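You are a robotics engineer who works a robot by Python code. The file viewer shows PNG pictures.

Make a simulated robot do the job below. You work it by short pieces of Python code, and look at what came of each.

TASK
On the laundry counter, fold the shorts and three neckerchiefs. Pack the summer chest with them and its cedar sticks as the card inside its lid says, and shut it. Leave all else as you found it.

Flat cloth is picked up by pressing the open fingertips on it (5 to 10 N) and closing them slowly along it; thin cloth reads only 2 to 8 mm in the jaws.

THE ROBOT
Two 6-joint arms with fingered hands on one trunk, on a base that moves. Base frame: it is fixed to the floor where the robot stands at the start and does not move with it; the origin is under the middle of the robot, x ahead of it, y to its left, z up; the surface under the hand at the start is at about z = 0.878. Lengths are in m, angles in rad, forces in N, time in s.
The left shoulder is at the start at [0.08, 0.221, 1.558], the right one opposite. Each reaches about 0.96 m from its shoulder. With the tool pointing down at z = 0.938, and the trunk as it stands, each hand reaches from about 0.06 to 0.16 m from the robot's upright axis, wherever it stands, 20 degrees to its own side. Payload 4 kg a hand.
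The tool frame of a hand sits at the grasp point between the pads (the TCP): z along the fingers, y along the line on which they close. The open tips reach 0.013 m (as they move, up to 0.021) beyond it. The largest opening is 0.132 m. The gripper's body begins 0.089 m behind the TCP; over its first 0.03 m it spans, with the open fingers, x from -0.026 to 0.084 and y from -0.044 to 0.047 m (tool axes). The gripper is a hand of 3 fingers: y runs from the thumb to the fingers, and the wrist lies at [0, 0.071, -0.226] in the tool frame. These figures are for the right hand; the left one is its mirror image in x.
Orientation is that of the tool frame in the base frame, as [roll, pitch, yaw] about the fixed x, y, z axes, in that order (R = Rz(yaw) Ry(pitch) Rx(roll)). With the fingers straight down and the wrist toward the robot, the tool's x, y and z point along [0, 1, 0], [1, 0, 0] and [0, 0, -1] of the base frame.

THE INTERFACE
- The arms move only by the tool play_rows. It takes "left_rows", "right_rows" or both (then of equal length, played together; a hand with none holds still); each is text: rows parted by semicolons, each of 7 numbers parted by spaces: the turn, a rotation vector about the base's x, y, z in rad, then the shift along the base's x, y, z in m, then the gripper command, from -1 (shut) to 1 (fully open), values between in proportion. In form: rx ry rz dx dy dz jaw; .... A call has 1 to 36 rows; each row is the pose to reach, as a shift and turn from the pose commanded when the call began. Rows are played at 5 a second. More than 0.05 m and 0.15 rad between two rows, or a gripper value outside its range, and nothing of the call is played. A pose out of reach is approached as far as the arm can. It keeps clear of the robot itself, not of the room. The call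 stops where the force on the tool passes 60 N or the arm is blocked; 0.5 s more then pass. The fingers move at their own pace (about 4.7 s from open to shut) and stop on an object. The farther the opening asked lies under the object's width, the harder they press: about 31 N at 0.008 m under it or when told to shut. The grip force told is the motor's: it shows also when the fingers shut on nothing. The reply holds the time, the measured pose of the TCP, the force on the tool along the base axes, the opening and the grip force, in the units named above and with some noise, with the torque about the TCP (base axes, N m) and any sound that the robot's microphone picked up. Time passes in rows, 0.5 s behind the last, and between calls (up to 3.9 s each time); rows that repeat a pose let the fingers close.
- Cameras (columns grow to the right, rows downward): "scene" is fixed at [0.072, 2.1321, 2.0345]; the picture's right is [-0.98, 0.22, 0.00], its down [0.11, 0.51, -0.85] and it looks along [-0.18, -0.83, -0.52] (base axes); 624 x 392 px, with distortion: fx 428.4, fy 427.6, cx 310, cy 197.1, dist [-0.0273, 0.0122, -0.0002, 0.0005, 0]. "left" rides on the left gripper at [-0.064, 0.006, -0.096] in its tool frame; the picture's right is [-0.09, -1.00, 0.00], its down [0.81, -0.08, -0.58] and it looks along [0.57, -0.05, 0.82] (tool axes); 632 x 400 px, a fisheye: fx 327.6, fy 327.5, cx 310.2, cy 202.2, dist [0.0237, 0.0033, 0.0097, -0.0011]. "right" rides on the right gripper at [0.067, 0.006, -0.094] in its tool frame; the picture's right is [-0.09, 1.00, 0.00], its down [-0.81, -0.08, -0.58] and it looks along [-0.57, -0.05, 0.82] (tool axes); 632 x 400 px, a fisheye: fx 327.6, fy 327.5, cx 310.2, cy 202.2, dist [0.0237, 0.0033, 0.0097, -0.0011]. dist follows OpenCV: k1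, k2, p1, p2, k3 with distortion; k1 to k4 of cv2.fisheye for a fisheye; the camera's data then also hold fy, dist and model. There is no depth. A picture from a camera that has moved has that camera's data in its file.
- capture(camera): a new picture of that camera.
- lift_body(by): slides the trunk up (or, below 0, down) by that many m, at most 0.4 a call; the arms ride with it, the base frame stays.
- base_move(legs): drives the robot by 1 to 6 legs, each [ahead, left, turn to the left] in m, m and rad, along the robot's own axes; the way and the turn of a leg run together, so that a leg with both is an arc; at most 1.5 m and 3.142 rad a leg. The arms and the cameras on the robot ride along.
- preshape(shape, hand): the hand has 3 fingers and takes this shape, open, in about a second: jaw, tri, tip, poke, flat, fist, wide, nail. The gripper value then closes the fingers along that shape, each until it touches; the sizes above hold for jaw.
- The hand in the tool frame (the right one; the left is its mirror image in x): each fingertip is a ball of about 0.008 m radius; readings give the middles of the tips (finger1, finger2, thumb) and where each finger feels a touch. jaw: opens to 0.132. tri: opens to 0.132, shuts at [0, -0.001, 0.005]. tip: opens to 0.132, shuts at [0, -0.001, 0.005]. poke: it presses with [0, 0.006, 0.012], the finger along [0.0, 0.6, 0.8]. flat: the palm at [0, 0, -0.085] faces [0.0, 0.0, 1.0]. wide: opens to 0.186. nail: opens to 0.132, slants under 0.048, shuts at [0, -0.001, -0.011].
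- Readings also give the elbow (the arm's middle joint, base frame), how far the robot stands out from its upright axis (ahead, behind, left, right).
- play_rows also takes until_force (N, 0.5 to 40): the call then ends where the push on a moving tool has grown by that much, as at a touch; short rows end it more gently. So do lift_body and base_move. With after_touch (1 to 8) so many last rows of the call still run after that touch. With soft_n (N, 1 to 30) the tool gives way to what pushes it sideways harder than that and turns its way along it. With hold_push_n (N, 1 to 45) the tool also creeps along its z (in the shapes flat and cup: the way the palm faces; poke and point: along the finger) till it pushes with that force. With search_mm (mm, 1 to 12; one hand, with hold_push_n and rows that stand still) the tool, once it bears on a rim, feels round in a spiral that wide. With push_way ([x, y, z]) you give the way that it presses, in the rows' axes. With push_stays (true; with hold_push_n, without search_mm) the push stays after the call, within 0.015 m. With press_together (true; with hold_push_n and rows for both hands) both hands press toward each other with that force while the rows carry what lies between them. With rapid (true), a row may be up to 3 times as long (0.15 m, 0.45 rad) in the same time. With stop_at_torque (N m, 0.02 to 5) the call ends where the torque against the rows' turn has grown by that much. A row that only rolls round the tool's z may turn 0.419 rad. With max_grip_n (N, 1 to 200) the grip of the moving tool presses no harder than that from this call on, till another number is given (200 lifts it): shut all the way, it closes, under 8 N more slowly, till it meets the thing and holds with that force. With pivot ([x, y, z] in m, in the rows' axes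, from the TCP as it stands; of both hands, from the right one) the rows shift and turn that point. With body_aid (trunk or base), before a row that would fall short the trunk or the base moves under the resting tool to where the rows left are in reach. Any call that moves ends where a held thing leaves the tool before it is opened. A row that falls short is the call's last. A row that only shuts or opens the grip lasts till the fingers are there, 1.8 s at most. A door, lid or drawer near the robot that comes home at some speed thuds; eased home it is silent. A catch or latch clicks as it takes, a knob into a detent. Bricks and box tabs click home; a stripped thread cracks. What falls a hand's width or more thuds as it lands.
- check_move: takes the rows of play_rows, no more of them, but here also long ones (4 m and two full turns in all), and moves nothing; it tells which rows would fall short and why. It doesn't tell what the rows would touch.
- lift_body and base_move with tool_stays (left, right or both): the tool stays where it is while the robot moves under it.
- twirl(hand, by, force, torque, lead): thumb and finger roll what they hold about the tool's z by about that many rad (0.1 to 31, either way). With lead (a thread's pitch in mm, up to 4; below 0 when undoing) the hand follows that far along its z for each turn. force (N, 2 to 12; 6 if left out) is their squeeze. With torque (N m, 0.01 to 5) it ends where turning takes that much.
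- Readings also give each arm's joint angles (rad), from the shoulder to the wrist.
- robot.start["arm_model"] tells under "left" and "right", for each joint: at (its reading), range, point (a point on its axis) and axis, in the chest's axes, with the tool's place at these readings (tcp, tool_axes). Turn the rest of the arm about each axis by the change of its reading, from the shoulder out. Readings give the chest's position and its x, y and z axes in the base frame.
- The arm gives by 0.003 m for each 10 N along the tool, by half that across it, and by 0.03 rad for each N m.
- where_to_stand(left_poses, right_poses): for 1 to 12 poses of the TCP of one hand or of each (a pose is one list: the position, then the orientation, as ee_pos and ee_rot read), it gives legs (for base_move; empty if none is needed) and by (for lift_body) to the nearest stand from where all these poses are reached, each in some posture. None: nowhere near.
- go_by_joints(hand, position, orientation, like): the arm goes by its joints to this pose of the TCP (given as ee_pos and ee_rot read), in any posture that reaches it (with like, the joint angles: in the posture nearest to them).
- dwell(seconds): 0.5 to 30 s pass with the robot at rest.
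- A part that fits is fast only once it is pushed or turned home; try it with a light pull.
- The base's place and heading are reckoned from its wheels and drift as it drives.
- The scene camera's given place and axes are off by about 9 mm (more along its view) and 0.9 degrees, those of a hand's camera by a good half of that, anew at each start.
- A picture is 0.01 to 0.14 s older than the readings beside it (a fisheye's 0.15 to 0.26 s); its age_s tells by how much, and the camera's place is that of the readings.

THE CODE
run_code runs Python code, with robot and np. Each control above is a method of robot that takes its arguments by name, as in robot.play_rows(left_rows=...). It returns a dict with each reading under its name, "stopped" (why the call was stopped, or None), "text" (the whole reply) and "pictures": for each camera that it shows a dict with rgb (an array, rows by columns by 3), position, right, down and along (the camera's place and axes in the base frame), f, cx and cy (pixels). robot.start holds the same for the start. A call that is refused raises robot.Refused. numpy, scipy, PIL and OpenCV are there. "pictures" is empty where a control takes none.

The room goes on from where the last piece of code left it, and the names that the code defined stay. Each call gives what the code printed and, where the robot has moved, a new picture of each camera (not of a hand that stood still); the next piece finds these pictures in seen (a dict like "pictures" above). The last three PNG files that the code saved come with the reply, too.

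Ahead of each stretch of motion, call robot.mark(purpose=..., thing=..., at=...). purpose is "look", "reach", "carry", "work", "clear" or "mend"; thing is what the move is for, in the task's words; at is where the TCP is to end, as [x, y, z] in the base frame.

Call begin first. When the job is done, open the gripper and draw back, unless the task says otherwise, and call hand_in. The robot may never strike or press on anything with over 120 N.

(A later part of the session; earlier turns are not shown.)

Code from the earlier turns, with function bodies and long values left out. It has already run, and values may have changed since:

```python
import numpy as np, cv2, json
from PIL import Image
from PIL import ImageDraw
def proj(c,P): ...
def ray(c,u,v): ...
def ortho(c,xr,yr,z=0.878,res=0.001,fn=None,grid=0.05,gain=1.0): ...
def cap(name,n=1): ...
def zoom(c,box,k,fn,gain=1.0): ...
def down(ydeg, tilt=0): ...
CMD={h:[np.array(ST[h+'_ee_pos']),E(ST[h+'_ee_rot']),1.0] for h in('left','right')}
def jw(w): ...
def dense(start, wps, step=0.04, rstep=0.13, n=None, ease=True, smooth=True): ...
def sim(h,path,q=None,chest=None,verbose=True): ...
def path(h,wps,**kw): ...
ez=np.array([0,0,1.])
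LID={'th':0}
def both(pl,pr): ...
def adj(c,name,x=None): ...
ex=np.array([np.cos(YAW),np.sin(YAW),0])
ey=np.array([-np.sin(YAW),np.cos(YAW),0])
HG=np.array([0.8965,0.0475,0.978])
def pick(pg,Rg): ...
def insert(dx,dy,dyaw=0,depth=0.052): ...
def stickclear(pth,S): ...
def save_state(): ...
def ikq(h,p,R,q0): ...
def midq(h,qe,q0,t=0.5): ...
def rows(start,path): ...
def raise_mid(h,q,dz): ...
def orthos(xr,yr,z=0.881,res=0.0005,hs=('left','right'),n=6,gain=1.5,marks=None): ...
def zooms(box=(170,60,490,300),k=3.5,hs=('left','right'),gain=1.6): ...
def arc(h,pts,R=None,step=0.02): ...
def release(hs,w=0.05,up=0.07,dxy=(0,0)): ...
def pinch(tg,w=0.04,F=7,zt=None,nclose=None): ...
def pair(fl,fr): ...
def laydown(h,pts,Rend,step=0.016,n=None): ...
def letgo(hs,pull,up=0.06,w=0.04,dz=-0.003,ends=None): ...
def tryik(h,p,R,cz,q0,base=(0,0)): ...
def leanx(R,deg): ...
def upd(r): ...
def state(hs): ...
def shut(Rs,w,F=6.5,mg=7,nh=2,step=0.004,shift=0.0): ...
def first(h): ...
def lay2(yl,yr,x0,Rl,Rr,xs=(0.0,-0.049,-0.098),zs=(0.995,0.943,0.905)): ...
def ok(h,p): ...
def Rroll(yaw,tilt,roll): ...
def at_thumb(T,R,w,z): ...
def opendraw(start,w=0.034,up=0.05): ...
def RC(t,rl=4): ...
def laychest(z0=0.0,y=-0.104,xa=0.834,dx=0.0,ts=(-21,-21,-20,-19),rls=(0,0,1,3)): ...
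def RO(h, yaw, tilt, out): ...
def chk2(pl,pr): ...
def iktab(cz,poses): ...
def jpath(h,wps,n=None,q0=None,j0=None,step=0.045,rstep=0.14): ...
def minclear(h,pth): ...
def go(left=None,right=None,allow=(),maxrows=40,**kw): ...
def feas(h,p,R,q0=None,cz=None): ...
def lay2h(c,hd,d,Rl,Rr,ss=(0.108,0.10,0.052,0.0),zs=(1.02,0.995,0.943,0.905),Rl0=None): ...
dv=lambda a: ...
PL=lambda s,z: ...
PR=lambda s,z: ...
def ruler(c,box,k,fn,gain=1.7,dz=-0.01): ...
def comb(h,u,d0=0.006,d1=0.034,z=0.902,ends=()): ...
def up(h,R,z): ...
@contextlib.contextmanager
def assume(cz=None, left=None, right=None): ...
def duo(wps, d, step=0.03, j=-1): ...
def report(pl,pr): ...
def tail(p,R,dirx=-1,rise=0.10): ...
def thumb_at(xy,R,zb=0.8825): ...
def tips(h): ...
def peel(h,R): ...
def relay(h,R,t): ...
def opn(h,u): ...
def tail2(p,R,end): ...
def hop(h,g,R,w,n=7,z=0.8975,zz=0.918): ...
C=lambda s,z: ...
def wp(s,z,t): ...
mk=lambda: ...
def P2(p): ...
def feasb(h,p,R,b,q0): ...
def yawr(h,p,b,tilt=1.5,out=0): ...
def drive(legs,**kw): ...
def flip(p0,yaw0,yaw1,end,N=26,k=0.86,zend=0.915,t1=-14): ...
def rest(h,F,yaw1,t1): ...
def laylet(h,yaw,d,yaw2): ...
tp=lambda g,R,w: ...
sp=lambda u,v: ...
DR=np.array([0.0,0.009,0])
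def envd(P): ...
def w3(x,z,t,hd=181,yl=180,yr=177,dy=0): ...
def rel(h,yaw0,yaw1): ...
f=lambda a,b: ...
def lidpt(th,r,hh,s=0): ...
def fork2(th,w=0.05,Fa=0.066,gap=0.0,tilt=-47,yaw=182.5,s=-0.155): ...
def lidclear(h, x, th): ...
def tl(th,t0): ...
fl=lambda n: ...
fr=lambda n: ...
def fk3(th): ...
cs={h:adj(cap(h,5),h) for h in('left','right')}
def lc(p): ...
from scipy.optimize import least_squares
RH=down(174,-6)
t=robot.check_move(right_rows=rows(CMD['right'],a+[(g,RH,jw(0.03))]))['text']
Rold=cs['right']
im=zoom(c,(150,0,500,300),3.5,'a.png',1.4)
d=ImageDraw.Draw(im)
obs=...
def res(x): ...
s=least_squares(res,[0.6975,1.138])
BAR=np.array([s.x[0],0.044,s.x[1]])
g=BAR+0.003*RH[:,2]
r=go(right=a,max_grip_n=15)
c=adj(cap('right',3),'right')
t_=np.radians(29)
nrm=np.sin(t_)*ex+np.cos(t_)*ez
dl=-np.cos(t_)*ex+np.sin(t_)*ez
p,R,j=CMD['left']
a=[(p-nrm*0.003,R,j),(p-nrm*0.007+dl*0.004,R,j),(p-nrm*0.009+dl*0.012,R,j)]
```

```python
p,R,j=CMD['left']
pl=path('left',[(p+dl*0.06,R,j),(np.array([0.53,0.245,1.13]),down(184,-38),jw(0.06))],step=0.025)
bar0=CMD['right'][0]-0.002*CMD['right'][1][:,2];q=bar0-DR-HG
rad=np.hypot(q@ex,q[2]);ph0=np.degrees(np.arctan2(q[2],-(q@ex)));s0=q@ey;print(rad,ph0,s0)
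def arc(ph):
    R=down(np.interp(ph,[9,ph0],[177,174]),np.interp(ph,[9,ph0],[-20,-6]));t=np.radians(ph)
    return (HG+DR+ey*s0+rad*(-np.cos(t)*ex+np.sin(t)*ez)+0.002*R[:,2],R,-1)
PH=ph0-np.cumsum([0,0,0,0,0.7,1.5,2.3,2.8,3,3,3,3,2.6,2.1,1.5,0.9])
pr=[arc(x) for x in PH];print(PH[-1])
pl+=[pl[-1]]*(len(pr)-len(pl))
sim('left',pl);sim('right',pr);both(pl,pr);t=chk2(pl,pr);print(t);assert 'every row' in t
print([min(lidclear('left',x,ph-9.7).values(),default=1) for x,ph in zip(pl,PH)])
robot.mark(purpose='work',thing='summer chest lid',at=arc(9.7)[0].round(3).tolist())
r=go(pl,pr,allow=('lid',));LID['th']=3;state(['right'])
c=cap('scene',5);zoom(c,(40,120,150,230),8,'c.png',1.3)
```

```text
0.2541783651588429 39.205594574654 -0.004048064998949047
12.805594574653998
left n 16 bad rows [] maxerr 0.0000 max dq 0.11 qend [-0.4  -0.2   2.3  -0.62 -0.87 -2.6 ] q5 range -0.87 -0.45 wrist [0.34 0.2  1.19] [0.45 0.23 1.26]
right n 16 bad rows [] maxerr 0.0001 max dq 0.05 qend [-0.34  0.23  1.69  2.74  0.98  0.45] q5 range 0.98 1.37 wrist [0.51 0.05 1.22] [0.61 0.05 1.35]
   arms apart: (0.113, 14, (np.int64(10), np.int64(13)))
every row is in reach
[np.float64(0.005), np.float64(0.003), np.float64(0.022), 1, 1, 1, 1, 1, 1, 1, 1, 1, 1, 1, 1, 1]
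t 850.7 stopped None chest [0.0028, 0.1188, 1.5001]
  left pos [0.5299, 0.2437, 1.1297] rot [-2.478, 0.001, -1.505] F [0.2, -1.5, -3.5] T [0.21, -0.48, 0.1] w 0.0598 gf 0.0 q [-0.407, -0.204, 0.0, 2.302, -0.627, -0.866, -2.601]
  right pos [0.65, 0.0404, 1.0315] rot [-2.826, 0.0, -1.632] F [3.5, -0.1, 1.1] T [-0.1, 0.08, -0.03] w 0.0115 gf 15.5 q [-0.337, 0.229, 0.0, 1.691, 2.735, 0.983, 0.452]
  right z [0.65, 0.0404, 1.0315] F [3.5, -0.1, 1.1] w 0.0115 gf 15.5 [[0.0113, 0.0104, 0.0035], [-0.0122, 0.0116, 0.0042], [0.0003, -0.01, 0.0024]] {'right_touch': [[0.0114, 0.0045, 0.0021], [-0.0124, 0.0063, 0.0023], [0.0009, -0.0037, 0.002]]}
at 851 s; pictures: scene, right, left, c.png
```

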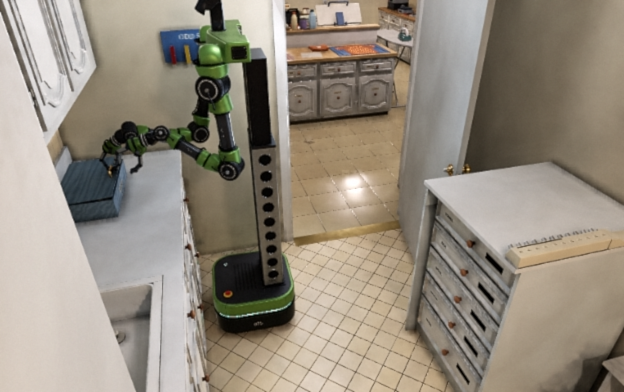

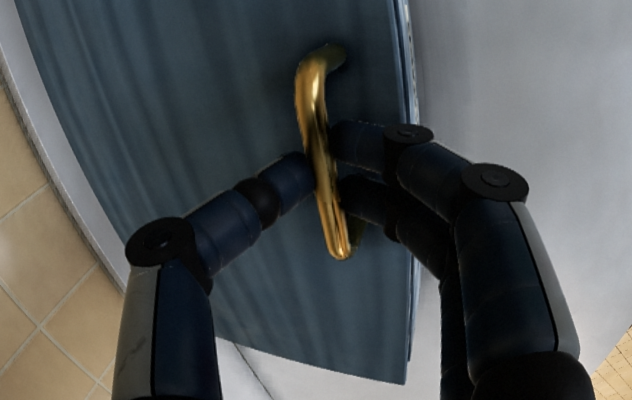

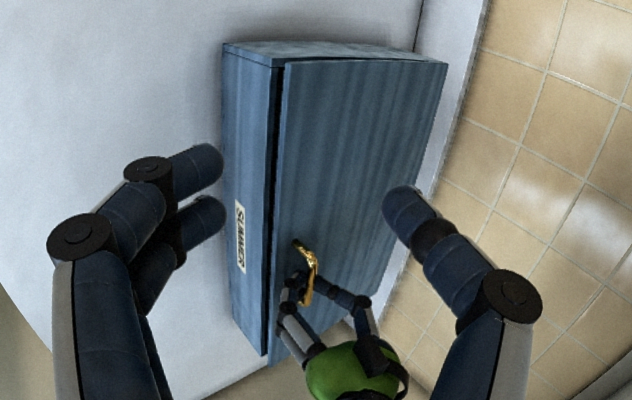

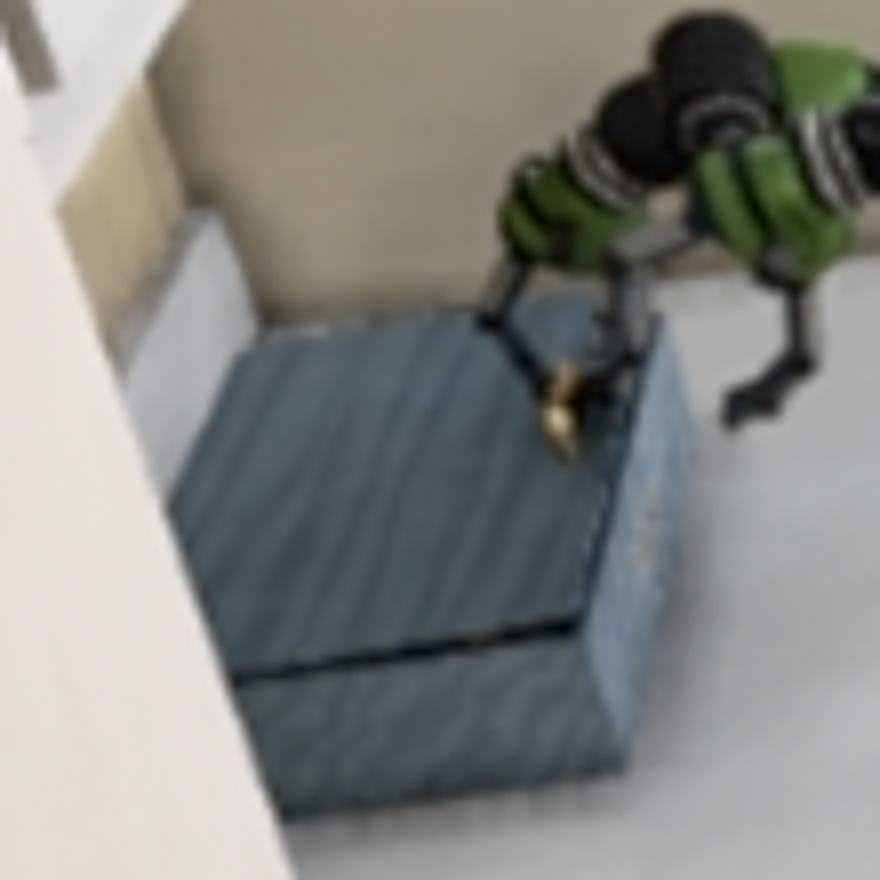

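```python
rad-=0.0007
a=[arc(x) for x in np.arange(12.3,8.2,-0.5)]
r=go(right=a,allow=('lid','chest'),until_force=4);LID['th']=0
print([l for l in r['text'].split('\n') if 'sound' in l or 'stopped' in l or 'heard' in l]);state(['right'])
c=adj(cap('left',5),'left');zoom(c,(190,20,470,390),3,'a.png',1.3)
```

```text
t 853.7 stopped stopped in row 9 (right hand): the force on the tool changed by as much as was asked; the commanded pose now lies on the row's line, as far along as the tool got chest [0.0038, 0.1189, 1.5]
  right pos [0.6483, 0.0402, 1.0094] rot [-2.8, 0.002, -1.623] F [7.3, 1.2, 1.0] T [-0.03, 0.15, -0.02] w 0.0039 gf 15.1 q [-0.339, 0.194, 0.0, 1.662, 2.71, 0.897, 0.487]
["stopped in row 9 (right hand): the force on the tool changed by as much as was asked; the commanded pose now lies on the row's line, as far along as the tool got"]
  right z [0.6483, 0.0402, 1.0094] F [7.3, 1.2, 1.0] w 0.0039 gf 15.1 [[0.0123, 0.0046, 0.0033], [-0.0124, 0.0052, 0.0034], [-0.0005, -0.0076, 0.0032]] {'right_touch': [[0.0107, 0.0013, -0.002], [-0.0125, 0.003, -0.004], [0.0011, -0.0041, -0.0043]]}
at 854 s; pictures: scene, right, a.png
```

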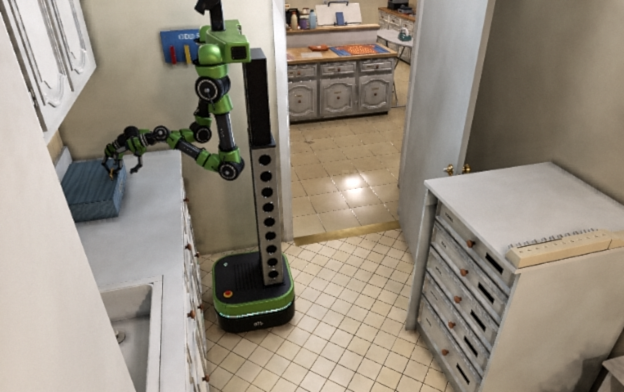

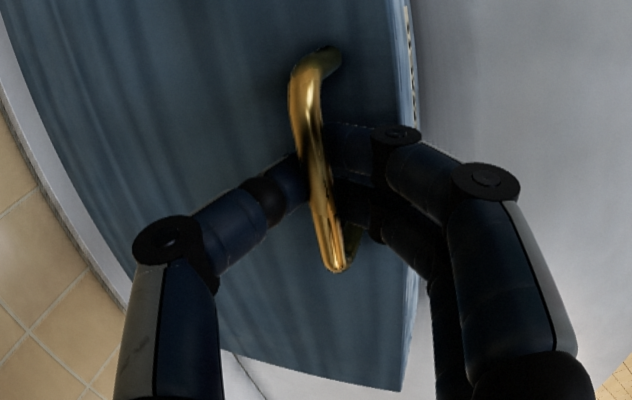

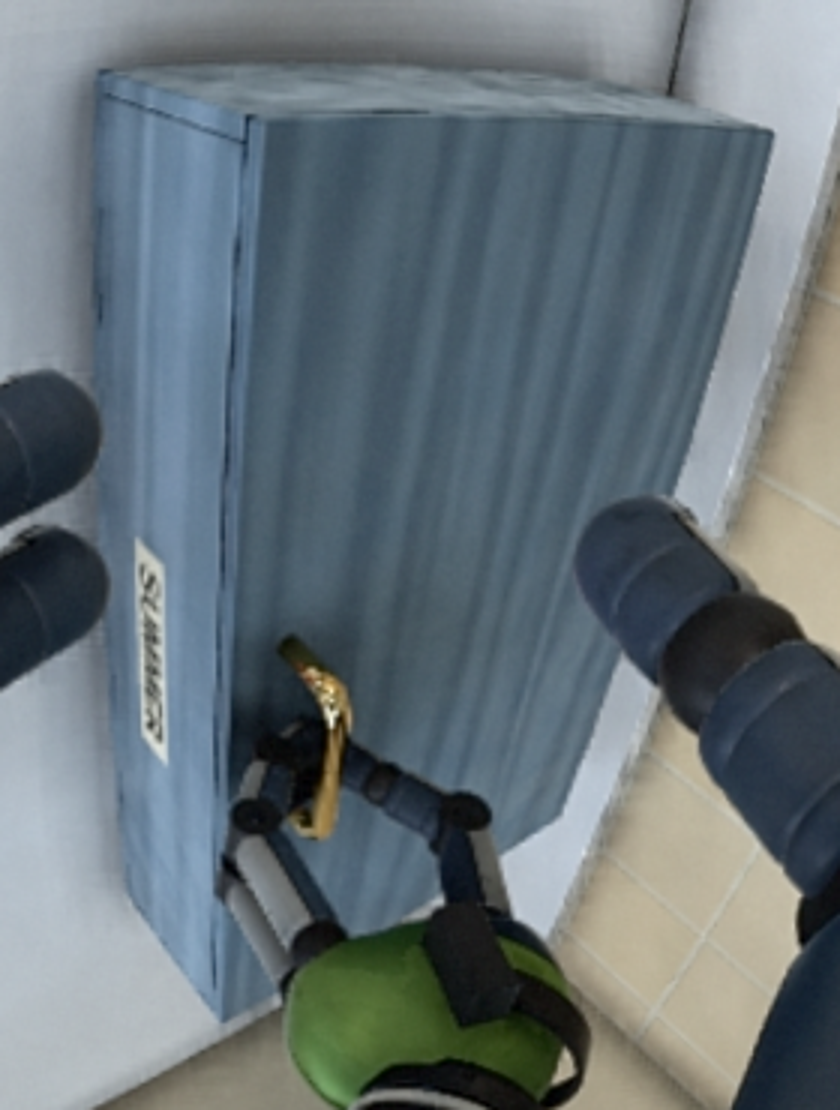

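```python
p,R,j=CMD['right'];zt=R[:,2]
robot.mark(purpose='clear',thing='summer chest lid handle',at=[0.52,-0.03,1.13])
a=[(p,R,jw(0.014)),(p-zt*0.001,R,jw(0.021)),(p-zt*0.003,R,jw(0.028)),(p-zt*0.007,R,jw(0.032)),(p-zt*0.018,R,jw(0.036))]
a+=dense(a[-1],[(p-zt*0.05,R,jw(0.045)),(np.array([0.52,-0.03,1.13]),down(172,-28),jw(0.09))],step=0.025)
print([min(lidclear('right',x,0).values(),default=1) for x in a[:6]])
sim('right',a);both([tuple(CMD['left'])],a)
t=robot.check_move(right_rows=rows(CMD['right'],a))['text'];print(t[:60]);assert 'every row' in t
r=go(right=a,allow=('lid',))
print([l for l in r['text'].split('\n') if 'sound' in l or 'heard' in l]);state(['left','right'])
c=adj(cap('left',5),'left');zoom(c,(190,20,470,390),3,'a.png',1.3)
ortho(c,(0.55,0.95),(-0.25,0.35),z=0.987,res=0.0006,gain=1.3,).save('b.png')
c=cap('scene',8);Image.fromarray(c['rgb']).resize((1248,784),Image.LANCZOS).save('c.png')
```

```text
[np.float64(0.005), np.float64(0.004), np.float64(0.005), np.float64(0.008), np.float64(0.018), 1]
right n 14 bad rows [] maxerr 0.0002 max dq 0.08 qend [-0.34 -0.12  2.34  2.65  1.12  0.42] q5 range 0.9 1.14 wrist [ 0.35 -0.01  1.2 ] [0.51 0.05 1.3 ]
   arms apart: (0.108, 8, (np.int64(12), np.int64(13)))
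every row is in reach
right fingertips at the last pose, as 
t 858.2 stopped None chest [0.0014, 0.1185, 1.5001]
  right pos [0.5168, -0.0302, 1.1324] rot [-2.644, 0.0, -1.71] F [0.3, 0.5, 0.9] T [-0.06, 0.12, -0.07] w 0.0899 gf 0.0 q [-0.344, -0.136, 0.0, 2.346, 2.637, 1.112, 0.429]
[]
  left z [0.5288, 0.2435, 1.1302] F [0.4, -1.2, -3.5] w 0.0598 gf 0.0 [[-0.0124, 0.0379, 0.0057], [0.0121, 0.039, 0.0041], [-0.0006, -0.0388, 0.0043]] {}
  right z [0.5168, -0.0302, 1.1324] F [0.3, 0.5, 0.9] w 0.0899 gf 0.0 [[0.0118, 0.052, 0.0059], [-0.0115, 0.0519, 0.0049], [-0.0001, -0.0542, 0.0046]] {}
at 858 s; pictures: scene, right, a.png, b.png, c.png
```

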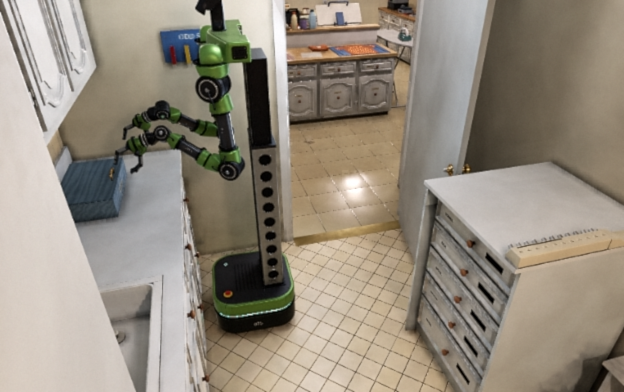

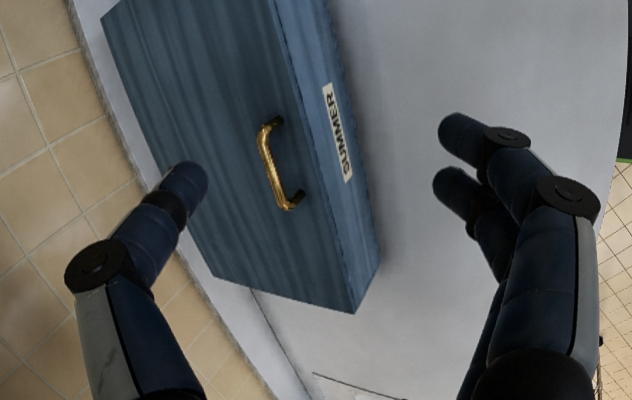

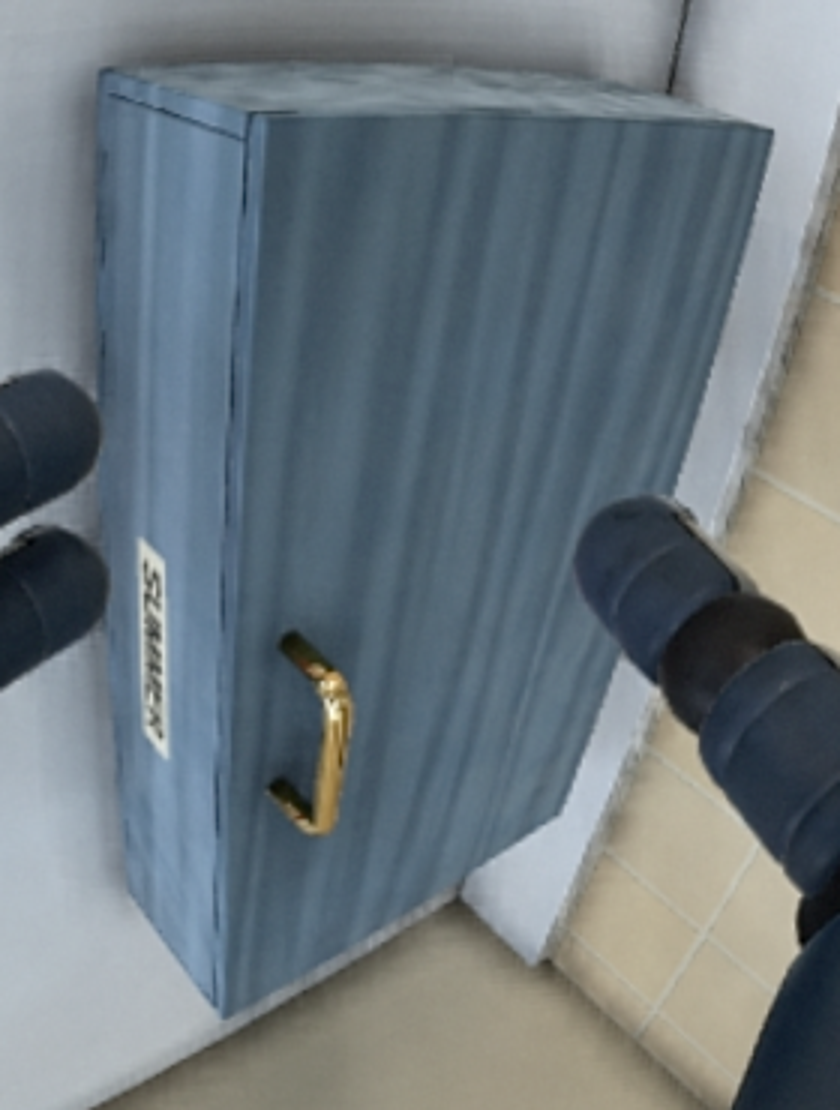

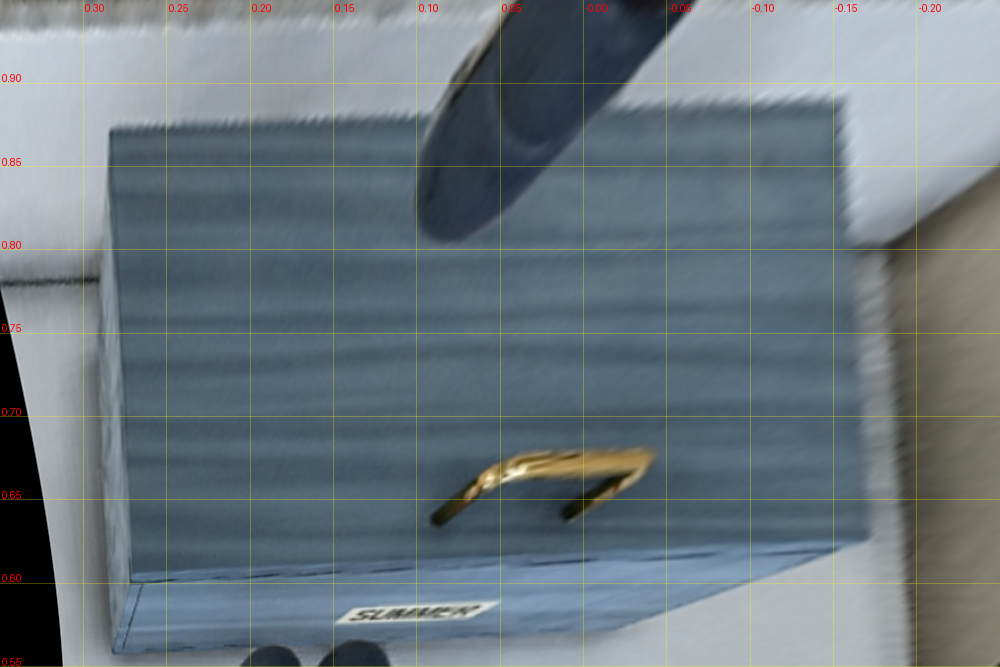

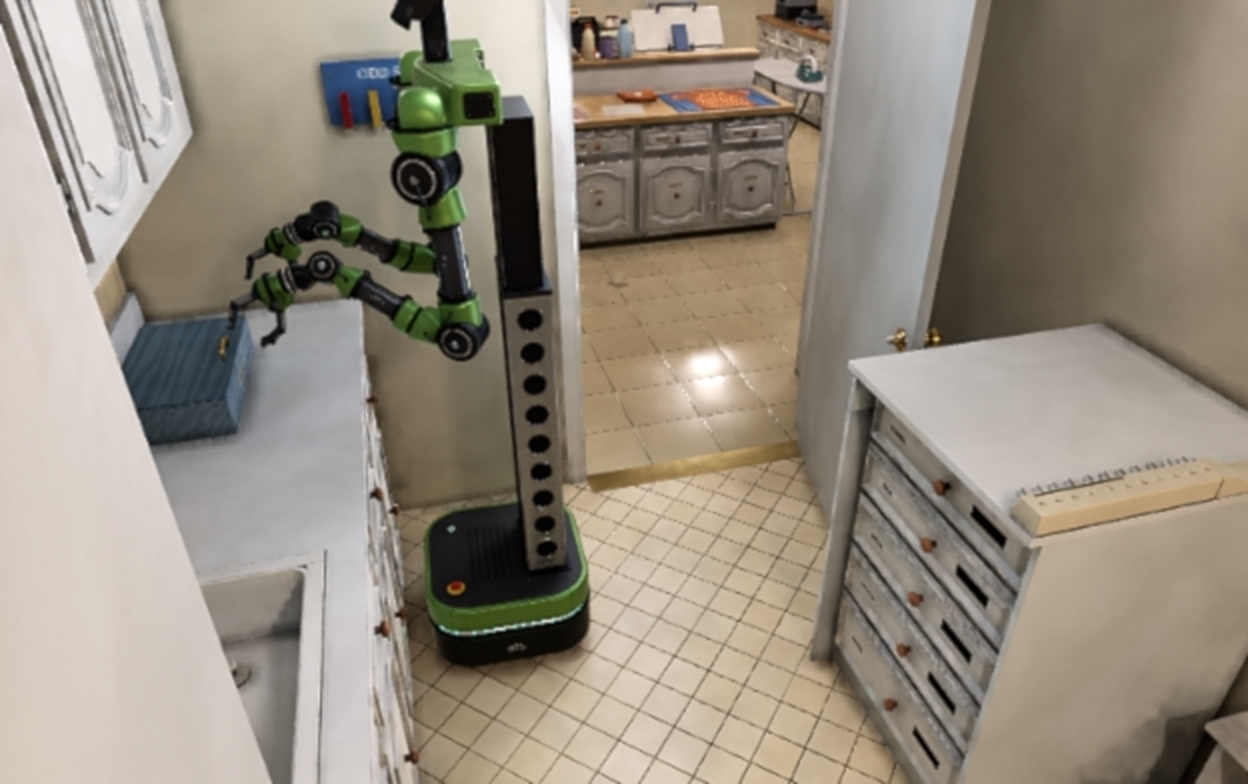

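```python
a=robot.start['pictures']['scene']['rgb'];b=c['rgb']
im=Image.fromarray(np.vstack([np.hstack([a,b]),np.hstack([np.clip(np.abs(a.astype(int)-b)*3,0,255).astype(np.uint8),np.zeros_like(a)])]));im.save('a.png')
Image.fromarray(np.hstack([a[130:300,40:210],b[130:300,40:210]])).resize((1360,680),Image.BICUBIC).save('b.png')
```

```text
at 858 s; pictures: a.png, b.png
```

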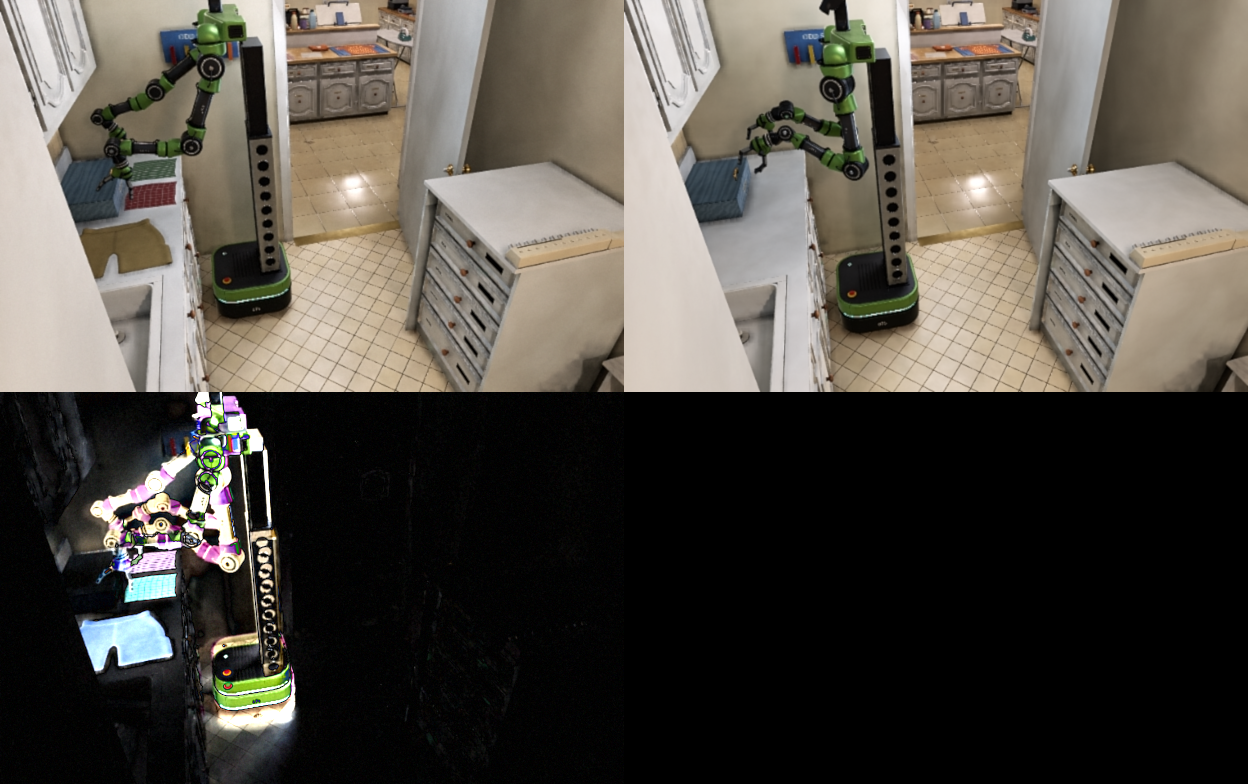

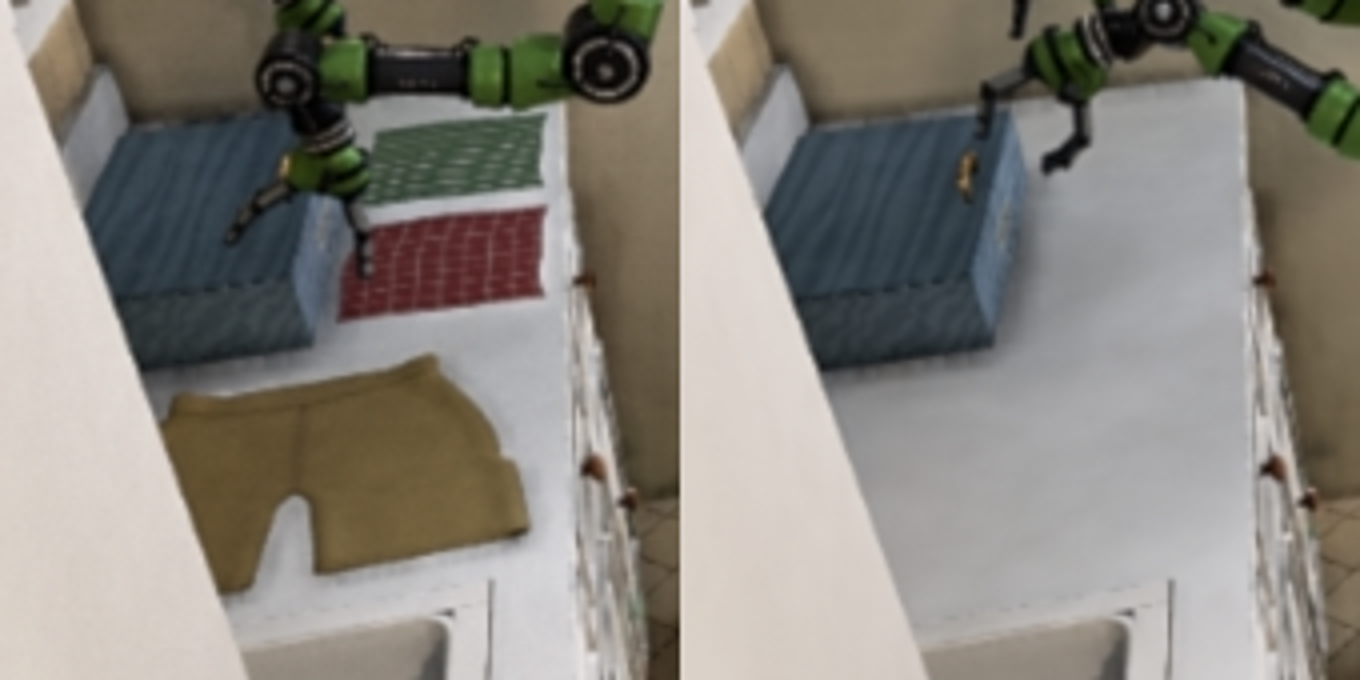

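Request:
hand_in()

```text
Handed in.
```

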